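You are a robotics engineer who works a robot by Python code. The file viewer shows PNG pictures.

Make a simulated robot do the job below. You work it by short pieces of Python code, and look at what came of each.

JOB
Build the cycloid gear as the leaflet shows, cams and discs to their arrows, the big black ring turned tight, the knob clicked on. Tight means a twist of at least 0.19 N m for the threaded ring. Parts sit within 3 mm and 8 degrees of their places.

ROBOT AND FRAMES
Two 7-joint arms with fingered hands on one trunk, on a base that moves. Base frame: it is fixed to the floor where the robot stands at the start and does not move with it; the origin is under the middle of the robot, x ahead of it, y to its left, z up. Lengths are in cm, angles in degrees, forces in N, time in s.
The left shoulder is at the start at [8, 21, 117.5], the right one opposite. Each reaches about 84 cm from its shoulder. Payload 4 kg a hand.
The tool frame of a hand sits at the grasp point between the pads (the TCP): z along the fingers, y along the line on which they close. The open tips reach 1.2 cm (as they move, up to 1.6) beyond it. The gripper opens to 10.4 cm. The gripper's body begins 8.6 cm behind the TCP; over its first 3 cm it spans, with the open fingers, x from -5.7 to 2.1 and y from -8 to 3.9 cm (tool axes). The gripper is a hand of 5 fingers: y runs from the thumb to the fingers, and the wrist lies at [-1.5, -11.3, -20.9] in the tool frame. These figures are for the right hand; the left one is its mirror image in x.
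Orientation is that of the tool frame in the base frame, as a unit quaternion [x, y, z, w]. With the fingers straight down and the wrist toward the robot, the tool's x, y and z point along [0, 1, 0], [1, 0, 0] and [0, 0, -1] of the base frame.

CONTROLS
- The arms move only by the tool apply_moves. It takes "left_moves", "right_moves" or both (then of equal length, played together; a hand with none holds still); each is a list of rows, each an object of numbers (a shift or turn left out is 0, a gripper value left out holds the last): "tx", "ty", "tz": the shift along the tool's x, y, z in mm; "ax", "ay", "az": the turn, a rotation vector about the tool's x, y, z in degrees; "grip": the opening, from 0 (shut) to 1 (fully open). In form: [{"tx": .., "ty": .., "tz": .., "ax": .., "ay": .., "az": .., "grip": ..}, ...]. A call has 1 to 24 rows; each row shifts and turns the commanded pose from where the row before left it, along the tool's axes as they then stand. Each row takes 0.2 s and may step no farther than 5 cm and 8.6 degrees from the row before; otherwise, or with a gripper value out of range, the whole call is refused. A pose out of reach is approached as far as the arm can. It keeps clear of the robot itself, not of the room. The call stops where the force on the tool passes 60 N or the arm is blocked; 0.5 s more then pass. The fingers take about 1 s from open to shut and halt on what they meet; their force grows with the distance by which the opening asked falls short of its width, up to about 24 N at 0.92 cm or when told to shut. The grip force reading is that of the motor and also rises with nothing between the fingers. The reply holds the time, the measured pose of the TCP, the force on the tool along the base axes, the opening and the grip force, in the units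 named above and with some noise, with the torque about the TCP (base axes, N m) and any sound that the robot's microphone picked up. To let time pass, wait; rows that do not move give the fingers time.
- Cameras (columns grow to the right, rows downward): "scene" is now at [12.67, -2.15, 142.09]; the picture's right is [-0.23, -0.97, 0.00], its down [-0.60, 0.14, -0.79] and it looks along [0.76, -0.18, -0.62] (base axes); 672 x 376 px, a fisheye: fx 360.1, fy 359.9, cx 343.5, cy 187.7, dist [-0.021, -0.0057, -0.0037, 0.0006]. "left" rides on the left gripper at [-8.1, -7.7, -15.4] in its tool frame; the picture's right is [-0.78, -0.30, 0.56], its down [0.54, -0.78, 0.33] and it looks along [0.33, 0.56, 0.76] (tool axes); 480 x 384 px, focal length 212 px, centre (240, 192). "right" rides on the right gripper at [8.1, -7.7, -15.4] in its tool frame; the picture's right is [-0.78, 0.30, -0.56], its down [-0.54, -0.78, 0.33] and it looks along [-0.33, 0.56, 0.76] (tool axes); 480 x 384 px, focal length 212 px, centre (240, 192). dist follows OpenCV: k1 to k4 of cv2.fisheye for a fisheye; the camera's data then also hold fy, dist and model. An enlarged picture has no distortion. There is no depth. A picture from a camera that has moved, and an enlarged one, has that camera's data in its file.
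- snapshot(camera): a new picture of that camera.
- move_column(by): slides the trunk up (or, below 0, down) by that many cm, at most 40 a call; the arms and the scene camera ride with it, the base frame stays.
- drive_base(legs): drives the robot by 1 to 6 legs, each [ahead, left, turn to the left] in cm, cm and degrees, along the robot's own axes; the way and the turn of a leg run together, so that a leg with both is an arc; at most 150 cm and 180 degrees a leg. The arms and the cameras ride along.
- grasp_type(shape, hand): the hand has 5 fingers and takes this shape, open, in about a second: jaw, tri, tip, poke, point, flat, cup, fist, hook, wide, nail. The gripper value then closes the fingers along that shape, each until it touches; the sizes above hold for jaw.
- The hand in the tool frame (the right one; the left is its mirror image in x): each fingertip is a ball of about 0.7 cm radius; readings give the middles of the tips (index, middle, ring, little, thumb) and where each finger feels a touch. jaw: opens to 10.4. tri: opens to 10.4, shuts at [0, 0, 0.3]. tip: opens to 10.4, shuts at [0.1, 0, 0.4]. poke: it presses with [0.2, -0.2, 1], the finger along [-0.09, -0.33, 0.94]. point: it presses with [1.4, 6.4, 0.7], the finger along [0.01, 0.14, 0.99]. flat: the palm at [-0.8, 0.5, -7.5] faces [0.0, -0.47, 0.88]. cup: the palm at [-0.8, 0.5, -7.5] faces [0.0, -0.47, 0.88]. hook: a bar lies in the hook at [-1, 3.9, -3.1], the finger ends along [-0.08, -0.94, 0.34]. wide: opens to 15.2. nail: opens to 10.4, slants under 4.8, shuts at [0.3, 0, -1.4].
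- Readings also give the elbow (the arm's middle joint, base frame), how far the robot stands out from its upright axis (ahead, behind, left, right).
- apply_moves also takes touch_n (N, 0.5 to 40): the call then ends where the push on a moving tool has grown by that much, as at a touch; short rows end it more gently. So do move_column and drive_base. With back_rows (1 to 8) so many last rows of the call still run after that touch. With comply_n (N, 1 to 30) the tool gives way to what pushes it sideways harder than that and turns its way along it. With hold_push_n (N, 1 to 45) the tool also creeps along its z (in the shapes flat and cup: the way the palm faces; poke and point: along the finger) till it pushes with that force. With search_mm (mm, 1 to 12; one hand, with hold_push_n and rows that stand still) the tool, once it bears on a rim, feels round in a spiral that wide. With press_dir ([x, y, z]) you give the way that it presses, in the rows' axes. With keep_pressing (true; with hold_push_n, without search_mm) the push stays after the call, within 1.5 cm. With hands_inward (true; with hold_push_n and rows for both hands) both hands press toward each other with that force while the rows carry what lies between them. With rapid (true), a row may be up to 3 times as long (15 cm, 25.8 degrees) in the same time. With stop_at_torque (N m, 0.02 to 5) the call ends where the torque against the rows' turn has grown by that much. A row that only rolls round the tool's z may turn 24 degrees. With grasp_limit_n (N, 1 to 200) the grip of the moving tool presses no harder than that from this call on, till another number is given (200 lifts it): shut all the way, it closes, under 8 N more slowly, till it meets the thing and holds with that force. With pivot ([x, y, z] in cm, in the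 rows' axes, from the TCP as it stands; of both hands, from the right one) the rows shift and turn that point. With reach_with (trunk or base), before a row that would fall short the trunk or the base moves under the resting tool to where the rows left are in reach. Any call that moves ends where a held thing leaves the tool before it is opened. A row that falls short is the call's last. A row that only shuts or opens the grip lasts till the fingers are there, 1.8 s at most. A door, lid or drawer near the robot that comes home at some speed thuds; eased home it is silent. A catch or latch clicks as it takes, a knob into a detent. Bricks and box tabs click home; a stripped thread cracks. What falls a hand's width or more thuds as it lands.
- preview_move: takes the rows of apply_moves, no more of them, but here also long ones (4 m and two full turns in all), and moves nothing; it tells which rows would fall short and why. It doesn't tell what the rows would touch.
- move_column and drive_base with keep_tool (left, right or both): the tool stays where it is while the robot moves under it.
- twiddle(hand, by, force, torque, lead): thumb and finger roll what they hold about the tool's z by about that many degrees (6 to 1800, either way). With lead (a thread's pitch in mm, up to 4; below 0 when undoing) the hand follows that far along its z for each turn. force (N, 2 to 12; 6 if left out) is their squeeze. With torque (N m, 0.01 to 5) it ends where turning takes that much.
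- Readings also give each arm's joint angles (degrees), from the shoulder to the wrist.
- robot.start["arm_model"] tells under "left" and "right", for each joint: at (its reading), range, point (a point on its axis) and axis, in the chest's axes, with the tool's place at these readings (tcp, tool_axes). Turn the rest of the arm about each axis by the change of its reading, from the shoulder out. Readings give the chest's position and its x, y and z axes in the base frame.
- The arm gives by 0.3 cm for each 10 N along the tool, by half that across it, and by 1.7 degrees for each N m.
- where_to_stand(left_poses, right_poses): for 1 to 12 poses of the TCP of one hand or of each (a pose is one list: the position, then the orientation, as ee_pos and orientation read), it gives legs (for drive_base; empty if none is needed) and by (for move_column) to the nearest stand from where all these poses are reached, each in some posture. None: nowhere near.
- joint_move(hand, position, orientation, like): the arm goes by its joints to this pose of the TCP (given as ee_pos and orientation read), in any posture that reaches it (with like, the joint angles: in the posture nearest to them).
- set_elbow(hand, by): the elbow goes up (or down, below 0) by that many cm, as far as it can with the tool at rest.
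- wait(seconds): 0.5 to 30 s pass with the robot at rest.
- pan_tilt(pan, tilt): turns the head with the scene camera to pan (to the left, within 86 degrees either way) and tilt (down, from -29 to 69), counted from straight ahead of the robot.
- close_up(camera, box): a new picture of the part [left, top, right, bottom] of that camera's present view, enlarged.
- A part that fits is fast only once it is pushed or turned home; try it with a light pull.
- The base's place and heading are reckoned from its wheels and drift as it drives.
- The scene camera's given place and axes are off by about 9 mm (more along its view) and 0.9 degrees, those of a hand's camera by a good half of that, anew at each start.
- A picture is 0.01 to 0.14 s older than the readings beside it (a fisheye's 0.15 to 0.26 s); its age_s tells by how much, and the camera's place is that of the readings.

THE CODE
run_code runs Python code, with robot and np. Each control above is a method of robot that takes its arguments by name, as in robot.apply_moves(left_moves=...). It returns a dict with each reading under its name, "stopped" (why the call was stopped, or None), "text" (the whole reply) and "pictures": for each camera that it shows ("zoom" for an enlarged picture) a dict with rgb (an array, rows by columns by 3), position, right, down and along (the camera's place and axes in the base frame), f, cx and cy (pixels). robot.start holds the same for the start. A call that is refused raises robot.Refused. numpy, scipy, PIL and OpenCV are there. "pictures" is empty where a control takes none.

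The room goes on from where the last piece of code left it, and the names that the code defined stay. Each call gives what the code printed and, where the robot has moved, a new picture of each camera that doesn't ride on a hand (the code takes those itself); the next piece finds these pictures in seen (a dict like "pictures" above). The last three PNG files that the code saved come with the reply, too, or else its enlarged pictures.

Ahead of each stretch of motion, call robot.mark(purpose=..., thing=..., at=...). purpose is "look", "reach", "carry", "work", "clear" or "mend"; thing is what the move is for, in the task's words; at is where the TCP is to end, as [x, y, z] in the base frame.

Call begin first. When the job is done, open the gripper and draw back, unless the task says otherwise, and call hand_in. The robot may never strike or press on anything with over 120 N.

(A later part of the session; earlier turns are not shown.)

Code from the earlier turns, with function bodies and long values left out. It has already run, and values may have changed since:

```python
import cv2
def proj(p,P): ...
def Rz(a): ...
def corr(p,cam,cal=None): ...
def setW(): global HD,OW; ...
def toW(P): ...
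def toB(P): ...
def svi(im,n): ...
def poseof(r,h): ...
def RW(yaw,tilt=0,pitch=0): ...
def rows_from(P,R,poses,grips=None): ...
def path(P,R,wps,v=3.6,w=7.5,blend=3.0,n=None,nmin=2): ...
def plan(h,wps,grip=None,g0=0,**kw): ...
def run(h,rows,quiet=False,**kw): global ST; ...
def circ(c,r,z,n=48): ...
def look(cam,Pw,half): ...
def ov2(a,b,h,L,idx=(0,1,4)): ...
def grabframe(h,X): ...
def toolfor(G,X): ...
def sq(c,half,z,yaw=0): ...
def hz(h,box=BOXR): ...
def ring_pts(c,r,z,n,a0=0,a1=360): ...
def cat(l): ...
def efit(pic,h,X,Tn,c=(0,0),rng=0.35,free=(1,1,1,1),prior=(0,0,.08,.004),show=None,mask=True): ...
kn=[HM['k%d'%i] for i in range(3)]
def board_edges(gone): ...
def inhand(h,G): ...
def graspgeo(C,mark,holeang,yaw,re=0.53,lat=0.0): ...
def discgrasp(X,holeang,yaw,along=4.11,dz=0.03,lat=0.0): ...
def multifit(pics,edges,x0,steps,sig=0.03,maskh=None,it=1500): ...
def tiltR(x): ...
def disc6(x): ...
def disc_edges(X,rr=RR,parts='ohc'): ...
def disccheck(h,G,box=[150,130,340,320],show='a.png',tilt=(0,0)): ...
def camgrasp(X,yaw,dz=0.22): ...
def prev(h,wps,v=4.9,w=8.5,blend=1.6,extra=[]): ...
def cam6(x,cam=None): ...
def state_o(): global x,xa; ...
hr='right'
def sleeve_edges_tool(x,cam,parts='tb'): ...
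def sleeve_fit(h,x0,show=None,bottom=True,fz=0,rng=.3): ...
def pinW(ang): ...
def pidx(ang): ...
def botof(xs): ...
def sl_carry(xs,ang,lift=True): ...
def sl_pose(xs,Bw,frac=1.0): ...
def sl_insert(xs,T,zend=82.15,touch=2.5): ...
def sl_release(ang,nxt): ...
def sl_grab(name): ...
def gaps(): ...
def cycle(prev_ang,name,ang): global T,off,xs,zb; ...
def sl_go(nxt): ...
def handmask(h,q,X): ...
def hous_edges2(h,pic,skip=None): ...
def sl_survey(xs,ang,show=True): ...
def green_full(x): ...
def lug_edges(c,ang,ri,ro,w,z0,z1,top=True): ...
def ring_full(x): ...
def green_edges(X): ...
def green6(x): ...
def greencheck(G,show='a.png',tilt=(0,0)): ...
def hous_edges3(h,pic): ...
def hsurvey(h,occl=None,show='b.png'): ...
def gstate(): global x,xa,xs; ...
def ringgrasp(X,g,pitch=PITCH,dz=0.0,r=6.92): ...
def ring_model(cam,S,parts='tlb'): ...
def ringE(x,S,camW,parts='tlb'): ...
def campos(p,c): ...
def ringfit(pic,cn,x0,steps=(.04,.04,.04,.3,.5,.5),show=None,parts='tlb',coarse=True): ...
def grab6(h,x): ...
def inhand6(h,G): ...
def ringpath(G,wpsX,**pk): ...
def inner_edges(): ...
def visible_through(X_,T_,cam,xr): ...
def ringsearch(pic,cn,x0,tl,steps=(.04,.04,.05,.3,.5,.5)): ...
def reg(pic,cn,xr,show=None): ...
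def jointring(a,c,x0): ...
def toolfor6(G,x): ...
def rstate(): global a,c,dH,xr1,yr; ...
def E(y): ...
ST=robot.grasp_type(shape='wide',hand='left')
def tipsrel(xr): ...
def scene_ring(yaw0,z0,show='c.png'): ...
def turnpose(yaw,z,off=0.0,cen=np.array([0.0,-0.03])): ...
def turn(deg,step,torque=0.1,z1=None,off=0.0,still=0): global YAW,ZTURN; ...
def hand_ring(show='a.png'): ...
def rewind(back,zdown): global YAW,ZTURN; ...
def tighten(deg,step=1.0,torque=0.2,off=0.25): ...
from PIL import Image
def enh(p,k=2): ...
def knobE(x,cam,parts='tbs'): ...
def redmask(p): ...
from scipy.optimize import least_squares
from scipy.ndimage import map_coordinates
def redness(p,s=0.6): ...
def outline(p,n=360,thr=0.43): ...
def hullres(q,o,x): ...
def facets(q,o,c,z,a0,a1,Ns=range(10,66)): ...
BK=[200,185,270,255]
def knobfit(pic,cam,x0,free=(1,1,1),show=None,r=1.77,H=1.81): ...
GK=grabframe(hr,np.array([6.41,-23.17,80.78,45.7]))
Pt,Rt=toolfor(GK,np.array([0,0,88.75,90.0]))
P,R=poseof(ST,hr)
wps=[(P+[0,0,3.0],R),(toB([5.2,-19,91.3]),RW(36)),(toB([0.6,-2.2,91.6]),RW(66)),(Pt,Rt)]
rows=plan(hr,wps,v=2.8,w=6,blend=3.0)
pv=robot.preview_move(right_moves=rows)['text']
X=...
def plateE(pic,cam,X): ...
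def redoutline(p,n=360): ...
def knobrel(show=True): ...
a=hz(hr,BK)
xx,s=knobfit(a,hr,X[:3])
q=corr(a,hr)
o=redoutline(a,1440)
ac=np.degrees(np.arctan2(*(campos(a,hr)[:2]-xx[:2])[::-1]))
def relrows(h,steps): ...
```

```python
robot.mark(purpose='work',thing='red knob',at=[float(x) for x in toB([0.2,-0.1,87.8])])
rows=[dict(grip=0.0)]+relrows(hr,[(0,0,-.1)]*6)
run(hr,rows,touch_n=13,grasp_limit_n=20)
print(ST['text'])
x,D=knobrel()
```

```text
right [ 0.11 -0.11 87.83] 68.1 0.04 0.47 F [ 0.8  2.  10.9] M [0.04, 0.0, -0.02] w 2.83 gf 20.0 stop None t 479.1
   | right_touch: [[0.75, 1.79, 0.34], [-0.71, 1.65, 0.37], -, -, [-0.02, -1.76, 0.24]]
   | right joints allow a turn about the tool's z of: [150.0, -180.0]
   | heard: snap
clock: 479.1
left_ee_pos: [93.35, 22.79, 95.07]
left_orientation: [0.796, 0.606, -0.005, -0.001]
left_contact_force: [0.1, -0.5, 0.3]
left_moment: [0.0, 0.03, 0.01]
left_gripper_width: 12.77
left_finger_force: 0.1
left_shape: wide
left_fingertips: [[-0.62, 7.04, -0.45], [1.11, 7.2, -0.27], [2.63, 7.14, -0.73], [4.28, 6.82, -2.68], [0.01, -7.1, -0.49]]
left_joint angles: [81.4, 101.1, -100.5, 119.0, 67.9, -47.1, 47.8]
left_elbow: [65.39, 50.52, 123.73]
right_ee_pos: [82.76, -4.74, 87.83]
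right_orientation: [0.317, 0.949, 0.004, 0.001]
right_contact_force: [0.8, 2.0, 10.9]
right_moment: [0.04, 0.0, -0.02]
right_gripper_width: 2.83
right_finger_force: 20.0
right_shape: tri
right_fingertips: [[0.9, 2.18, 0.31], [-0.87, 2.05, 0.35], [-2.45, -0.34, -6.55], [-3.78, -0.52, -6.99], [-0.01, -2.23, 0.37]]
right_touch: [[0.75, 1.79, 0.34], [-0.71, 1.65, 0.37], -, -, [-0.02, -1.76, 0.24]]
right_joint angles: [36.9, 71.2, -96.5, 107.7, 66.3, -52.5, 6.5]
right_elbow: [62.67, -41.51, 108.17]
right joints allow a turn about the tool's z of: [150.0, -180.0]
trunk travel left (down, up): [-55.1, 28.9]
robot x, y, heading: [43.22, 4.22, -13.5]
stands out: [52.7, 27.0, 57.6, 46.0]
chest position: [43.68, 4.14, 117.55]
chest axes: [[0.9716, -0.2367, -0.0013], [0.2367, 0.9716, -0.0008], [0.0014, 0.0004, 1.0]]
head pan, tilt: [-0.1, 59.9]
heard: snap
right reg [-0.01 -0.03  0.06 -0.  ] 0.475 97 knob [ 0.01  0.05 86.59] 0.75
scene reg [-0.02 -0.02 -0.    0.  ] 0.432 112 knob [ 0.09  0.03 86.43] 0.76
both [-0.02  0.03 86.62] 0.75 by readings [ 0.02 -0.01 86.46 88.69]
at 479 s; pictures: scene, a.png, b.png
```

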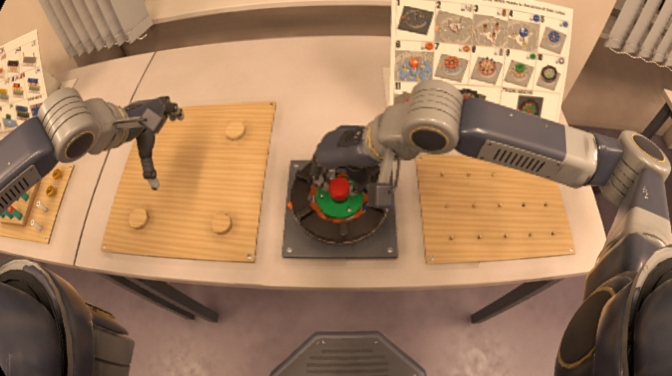

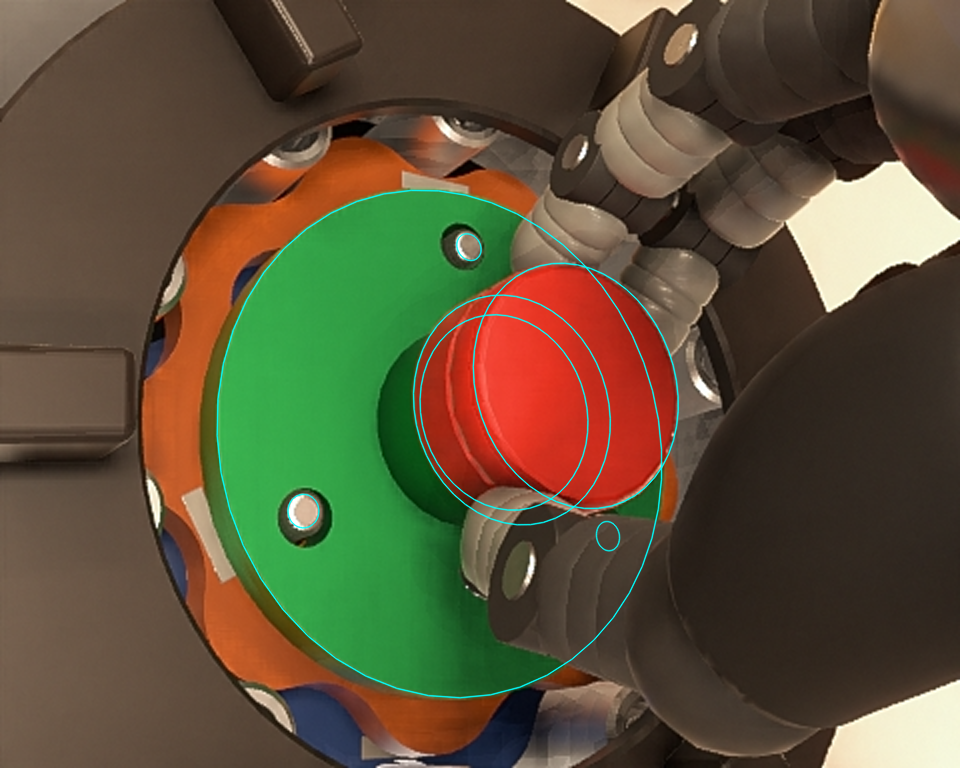

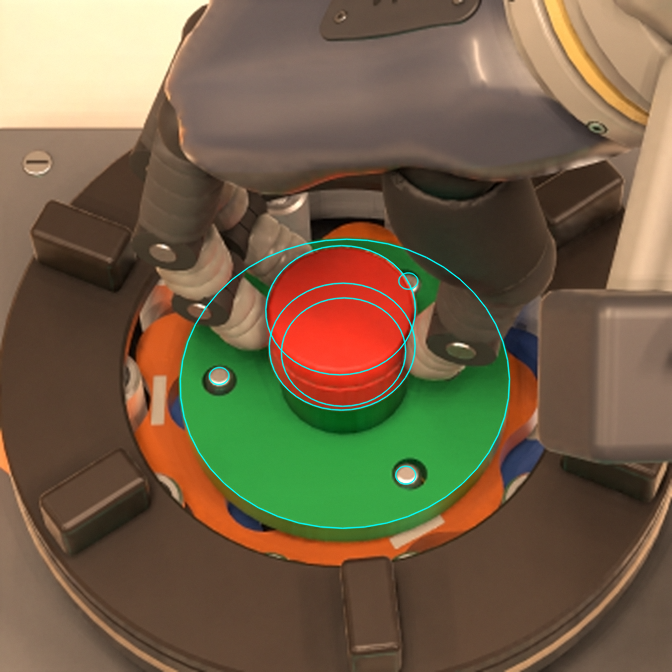

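```python
robot.mark(purpose='work',thing='red knob',at=[float(x) for x in toB([0.1,-0.1,88.0])])
run(hr,relrows(hr,[(0,0,.2),(0,0,.2),(0,0,.12),(0,0,.08),(0,0,.06)])+[dict()]*3)
x,D=knobrel(show=False)
```

```text
right [ 0.07 -0.19 88.02] 68.1 0.18 0.18 F [ 0.7  3.6 -1.3] M [0.03, -0.04, -0.02] w 2.79 gf 19.7 stop None t 480.7
   | left_mean force: [-0.31, 0.13, -0.03]
   | right_mean force: [1.0, 2.71, -1.21]
   | right_touch: [[0.69, 1.79, 0.43], [-0.71, 1.72, 0.44], -, -, [0.08, -1.66, 0.34]]
   | right joints allow a turn about the tool's z of: [150.0, -180.0]
right reg [-0.05 -0.09  0.11 -0.  ] 0.474 100 knob [-0.    0.04 86.61] 0.74
scene reg [-0.02 -0.04  0.    0.  ] 0.439 110 knob [ 0.09  0.03 86.43] 0.76
both [-0.02  0.03 86.64] 0.74 by readings [-0.02 -0.1  86.65 88.69]
at 481 s; pictures: scene, 1023_zoom.png, 1025_zoom.png
```

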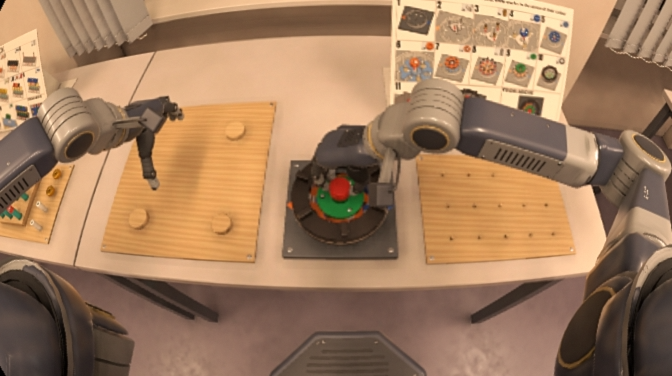

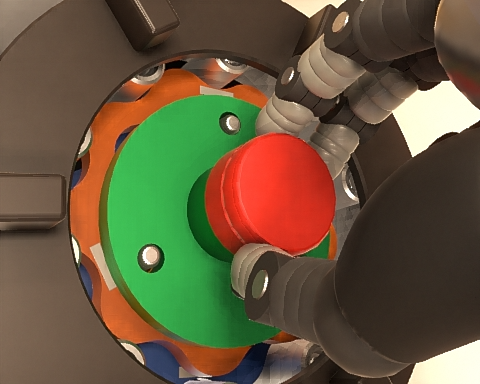

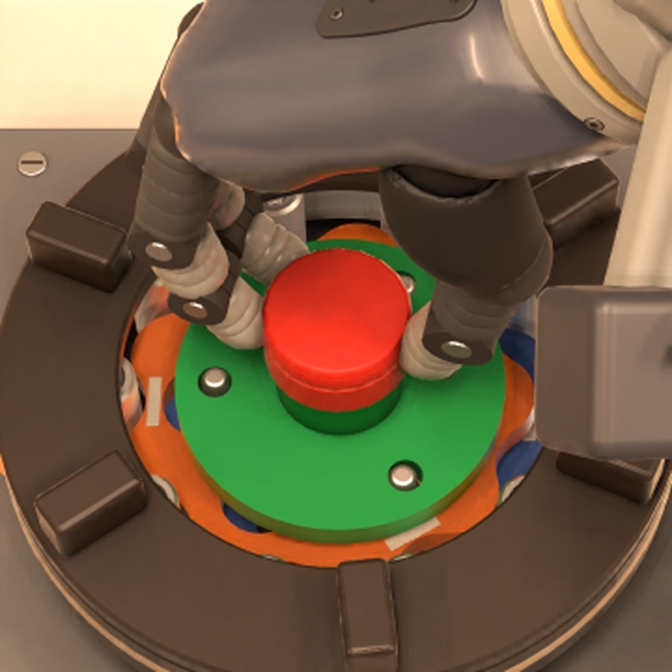

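```python
run(hr,relrows(hr,[(0.0,.08,.05),(0,.05,.06)])+[dict()]*3)
x,D=knobrel(show=False)
```

```text
right [ 0.06 -0.18 88.05] 68.06 0.15 0.07 F [ 0.   2.2 -3.8] M [0.04, 0.01, -0.03] w 2.78 gf 19.6 stop None t 481.8
   | left_mean force: [0.06, -0.23, -0.24]
   | right_mean force: [0.17, 1.86, -3.72]
   | right_touch: [[0.72, 1.81, 0.4], [-0.72, 1.58, 0.38], -, -, [0.01, -1.65, 0.36]]
   | right joints allow a turn about the tool's z of: [150.0, -180.0]
right reg [-0.04 -0.09  0.09  0.  ] 0.475 99 knob [-0.    0.04 86.62] 0.75
scene reg [-0.01 -0.03  0.    0.  ] 0.438 109 knob [ 0.09  0.03 86.44] 0.76
both [-0.03  0.03 86.65] 0.74 by readings [-0.02 -0.09 86.68 88.66]
at 482 s; pictures: scene, 1028_zoom.png, 1030_zoom.png
```

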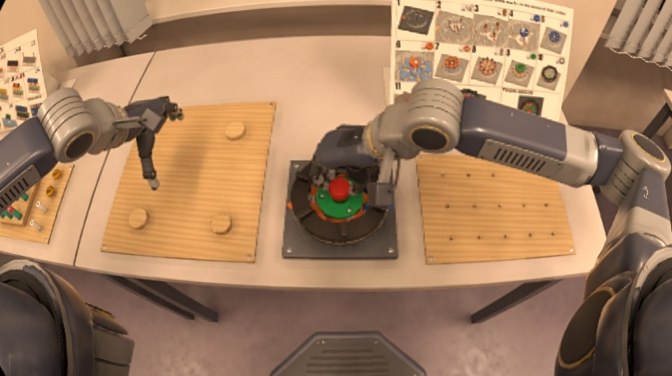

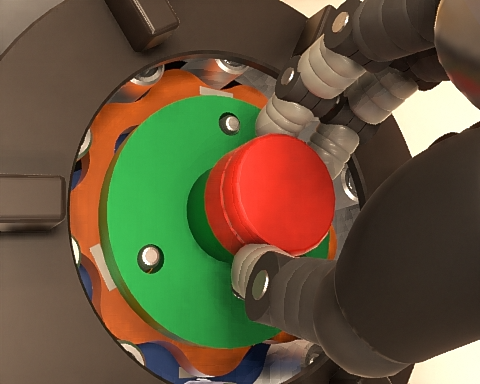

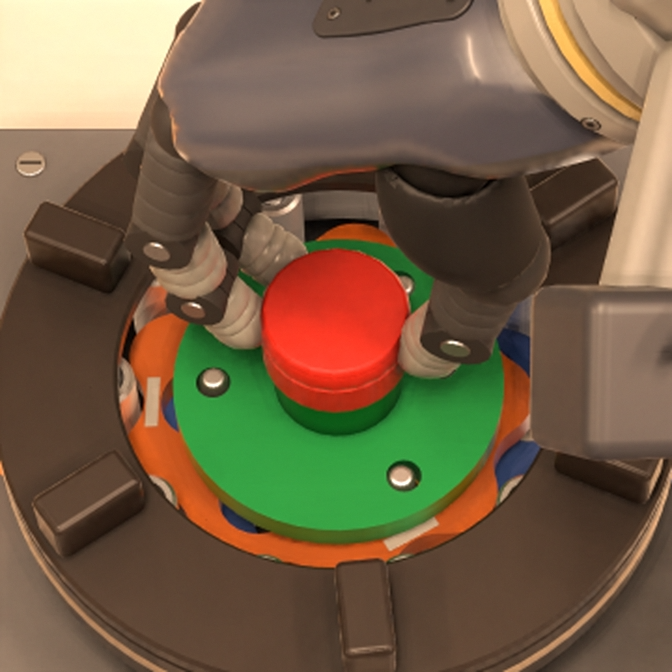

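```python
Pe=toB([1,-25,96])
robot.mark(purpose='clear',thing='red knob',at=[float(x) for x in Pe])
P,R=poseof(ST,hr);P1=P+[0,0,-.17]
ps=[(P1,R),(P1,R)]+path(P1,R,[(P+[0,0,5.5],R),(toB([0.5,-12,95.5]),RW(58)),(Pe,RW(45))],blend=2.0)
g=[None,0.52]+[None]*(len(ps)-2)
rows=rows_from(P,R,ps,g);rows[1]=dict(grip=0.52)
pv=robot.preview_move(right_moves=rows)['text'];print(len(rows),pv)
if pv.startswith('every'):
    run(hr,rows)
    b=look('scene',[0,0,85],62);b2=look('scene',[0,0,86],24)
    Image.fromarray(b['rgb']).save('a.png');Image.fromarray(b2['rgb']).save('b.png')
    pl=robot.close_up(camera='scene',box=[425,78,560,128])['pictures']['zoom'];Image.fromarray(pl['rgb']).save('c.png')
```

```text
13 every row is in reach
right fingertips at the last pose, as now bent (base frame): [[78.7, -27.1, 95.6], [79.4, -28.8, 95.7], [78.1, -31.4, 102.6], [78.6, -32.4, 103.1], [75.4, -30.2, 95.7]]
right [  1.14 -24.9   96.13] 45.04 0.06 0.1 F [ 0.5  0.3 -0.4] M [-0.03, 0.0, 0.0] w 5.38 gf 0.0 stop None t 485.9
   | right joints allow a turn about the tool's z of: [150.0, -180.0]
at 486 s; pictures: scene, a.png, b.png, c.png
```

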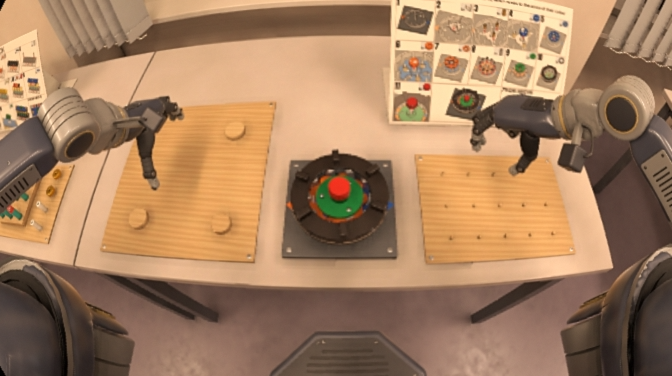

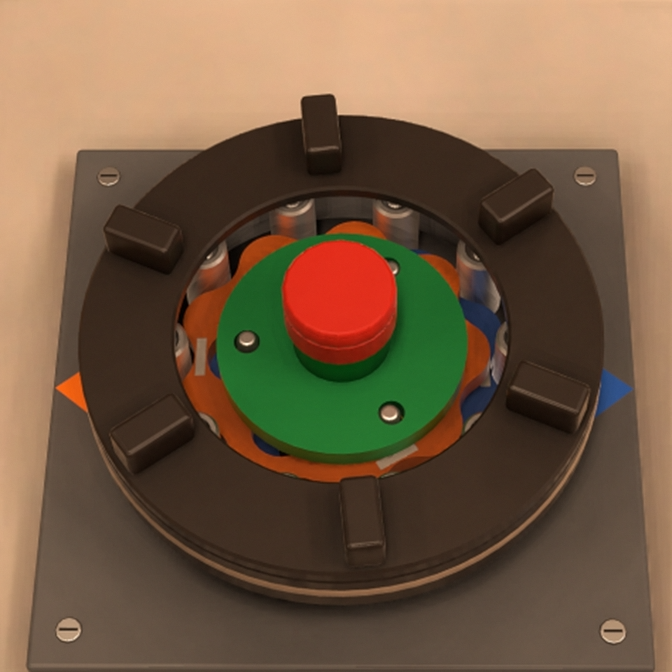

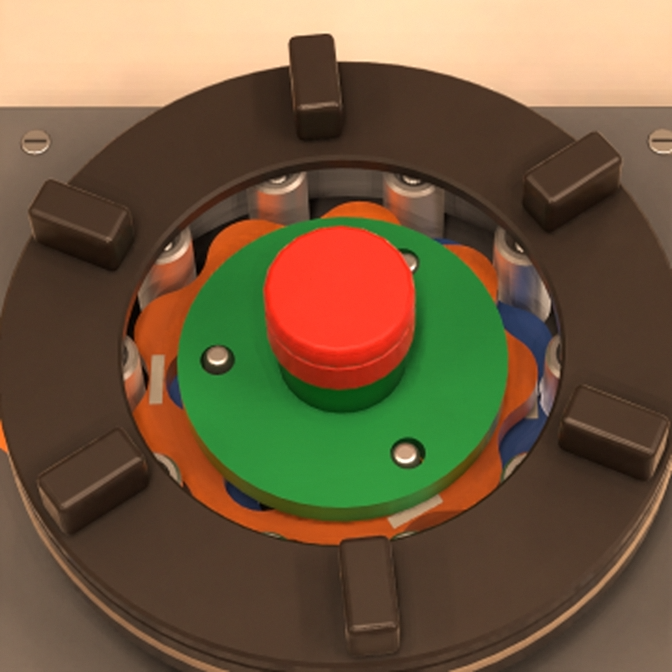

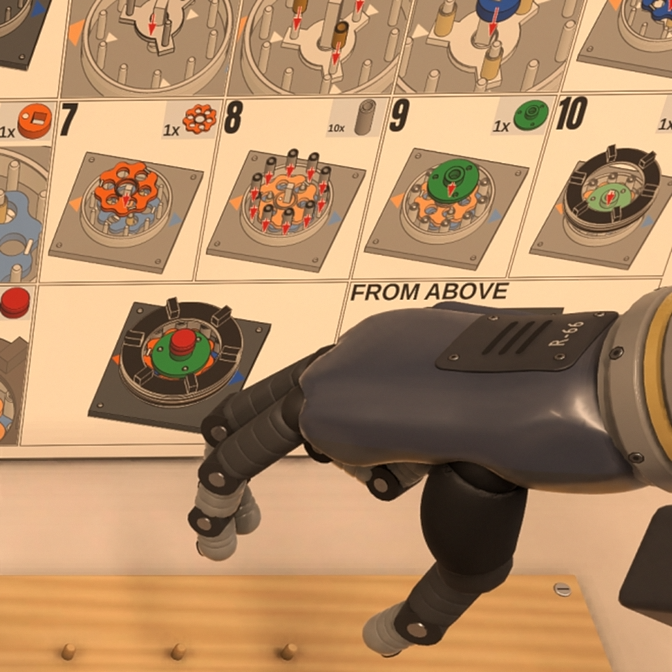

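```python
b=look('scene',[0,0,87],20)
d,s,n=efit(b,'scene',*plateE(b,'scene',None),rng=.3,free=(1,1,0,0),prior=(0,0,.3,0),mask=False)
q=dict(corr(b,'scene'));q['position']=q['position']-(toB(d[:3])-toB([0,0,0]));o=redoutline(b)
f=lambda y:hullres(q,o,[*y[:2],1.77,86.56+1.81,86.56]);s1=least_squares(f,[0,0],loss='cauchy',f_scale=.03);print('reg',d,s,'knob xy',s1.x,np.mean(np.abs(s1.fun)<.03))
print(scene_ring(6.5,85.8))
```

```text
reg [-0.01 -0.05  0.    0.  ] 0.424 knob xy [0.01 0.03] 0.8972222222222223
scene ring [-0.03 -0.04 85.71  6.  ] 0.293 dS [-0.03 -0.08] 0.299
[-0.03 -0.04 85.71  6.    0.    0.  ]
at 486 s; pictures: c.png
```

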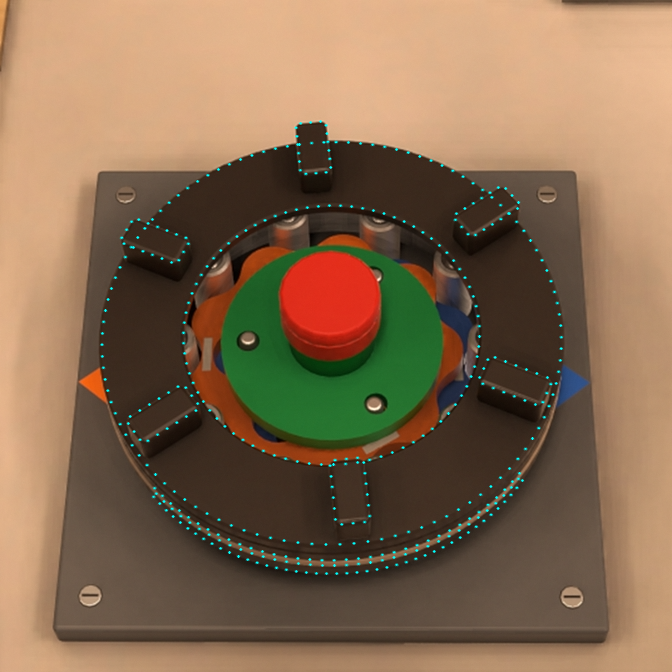

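Request:
hand_in()

```text
Handed in.
```

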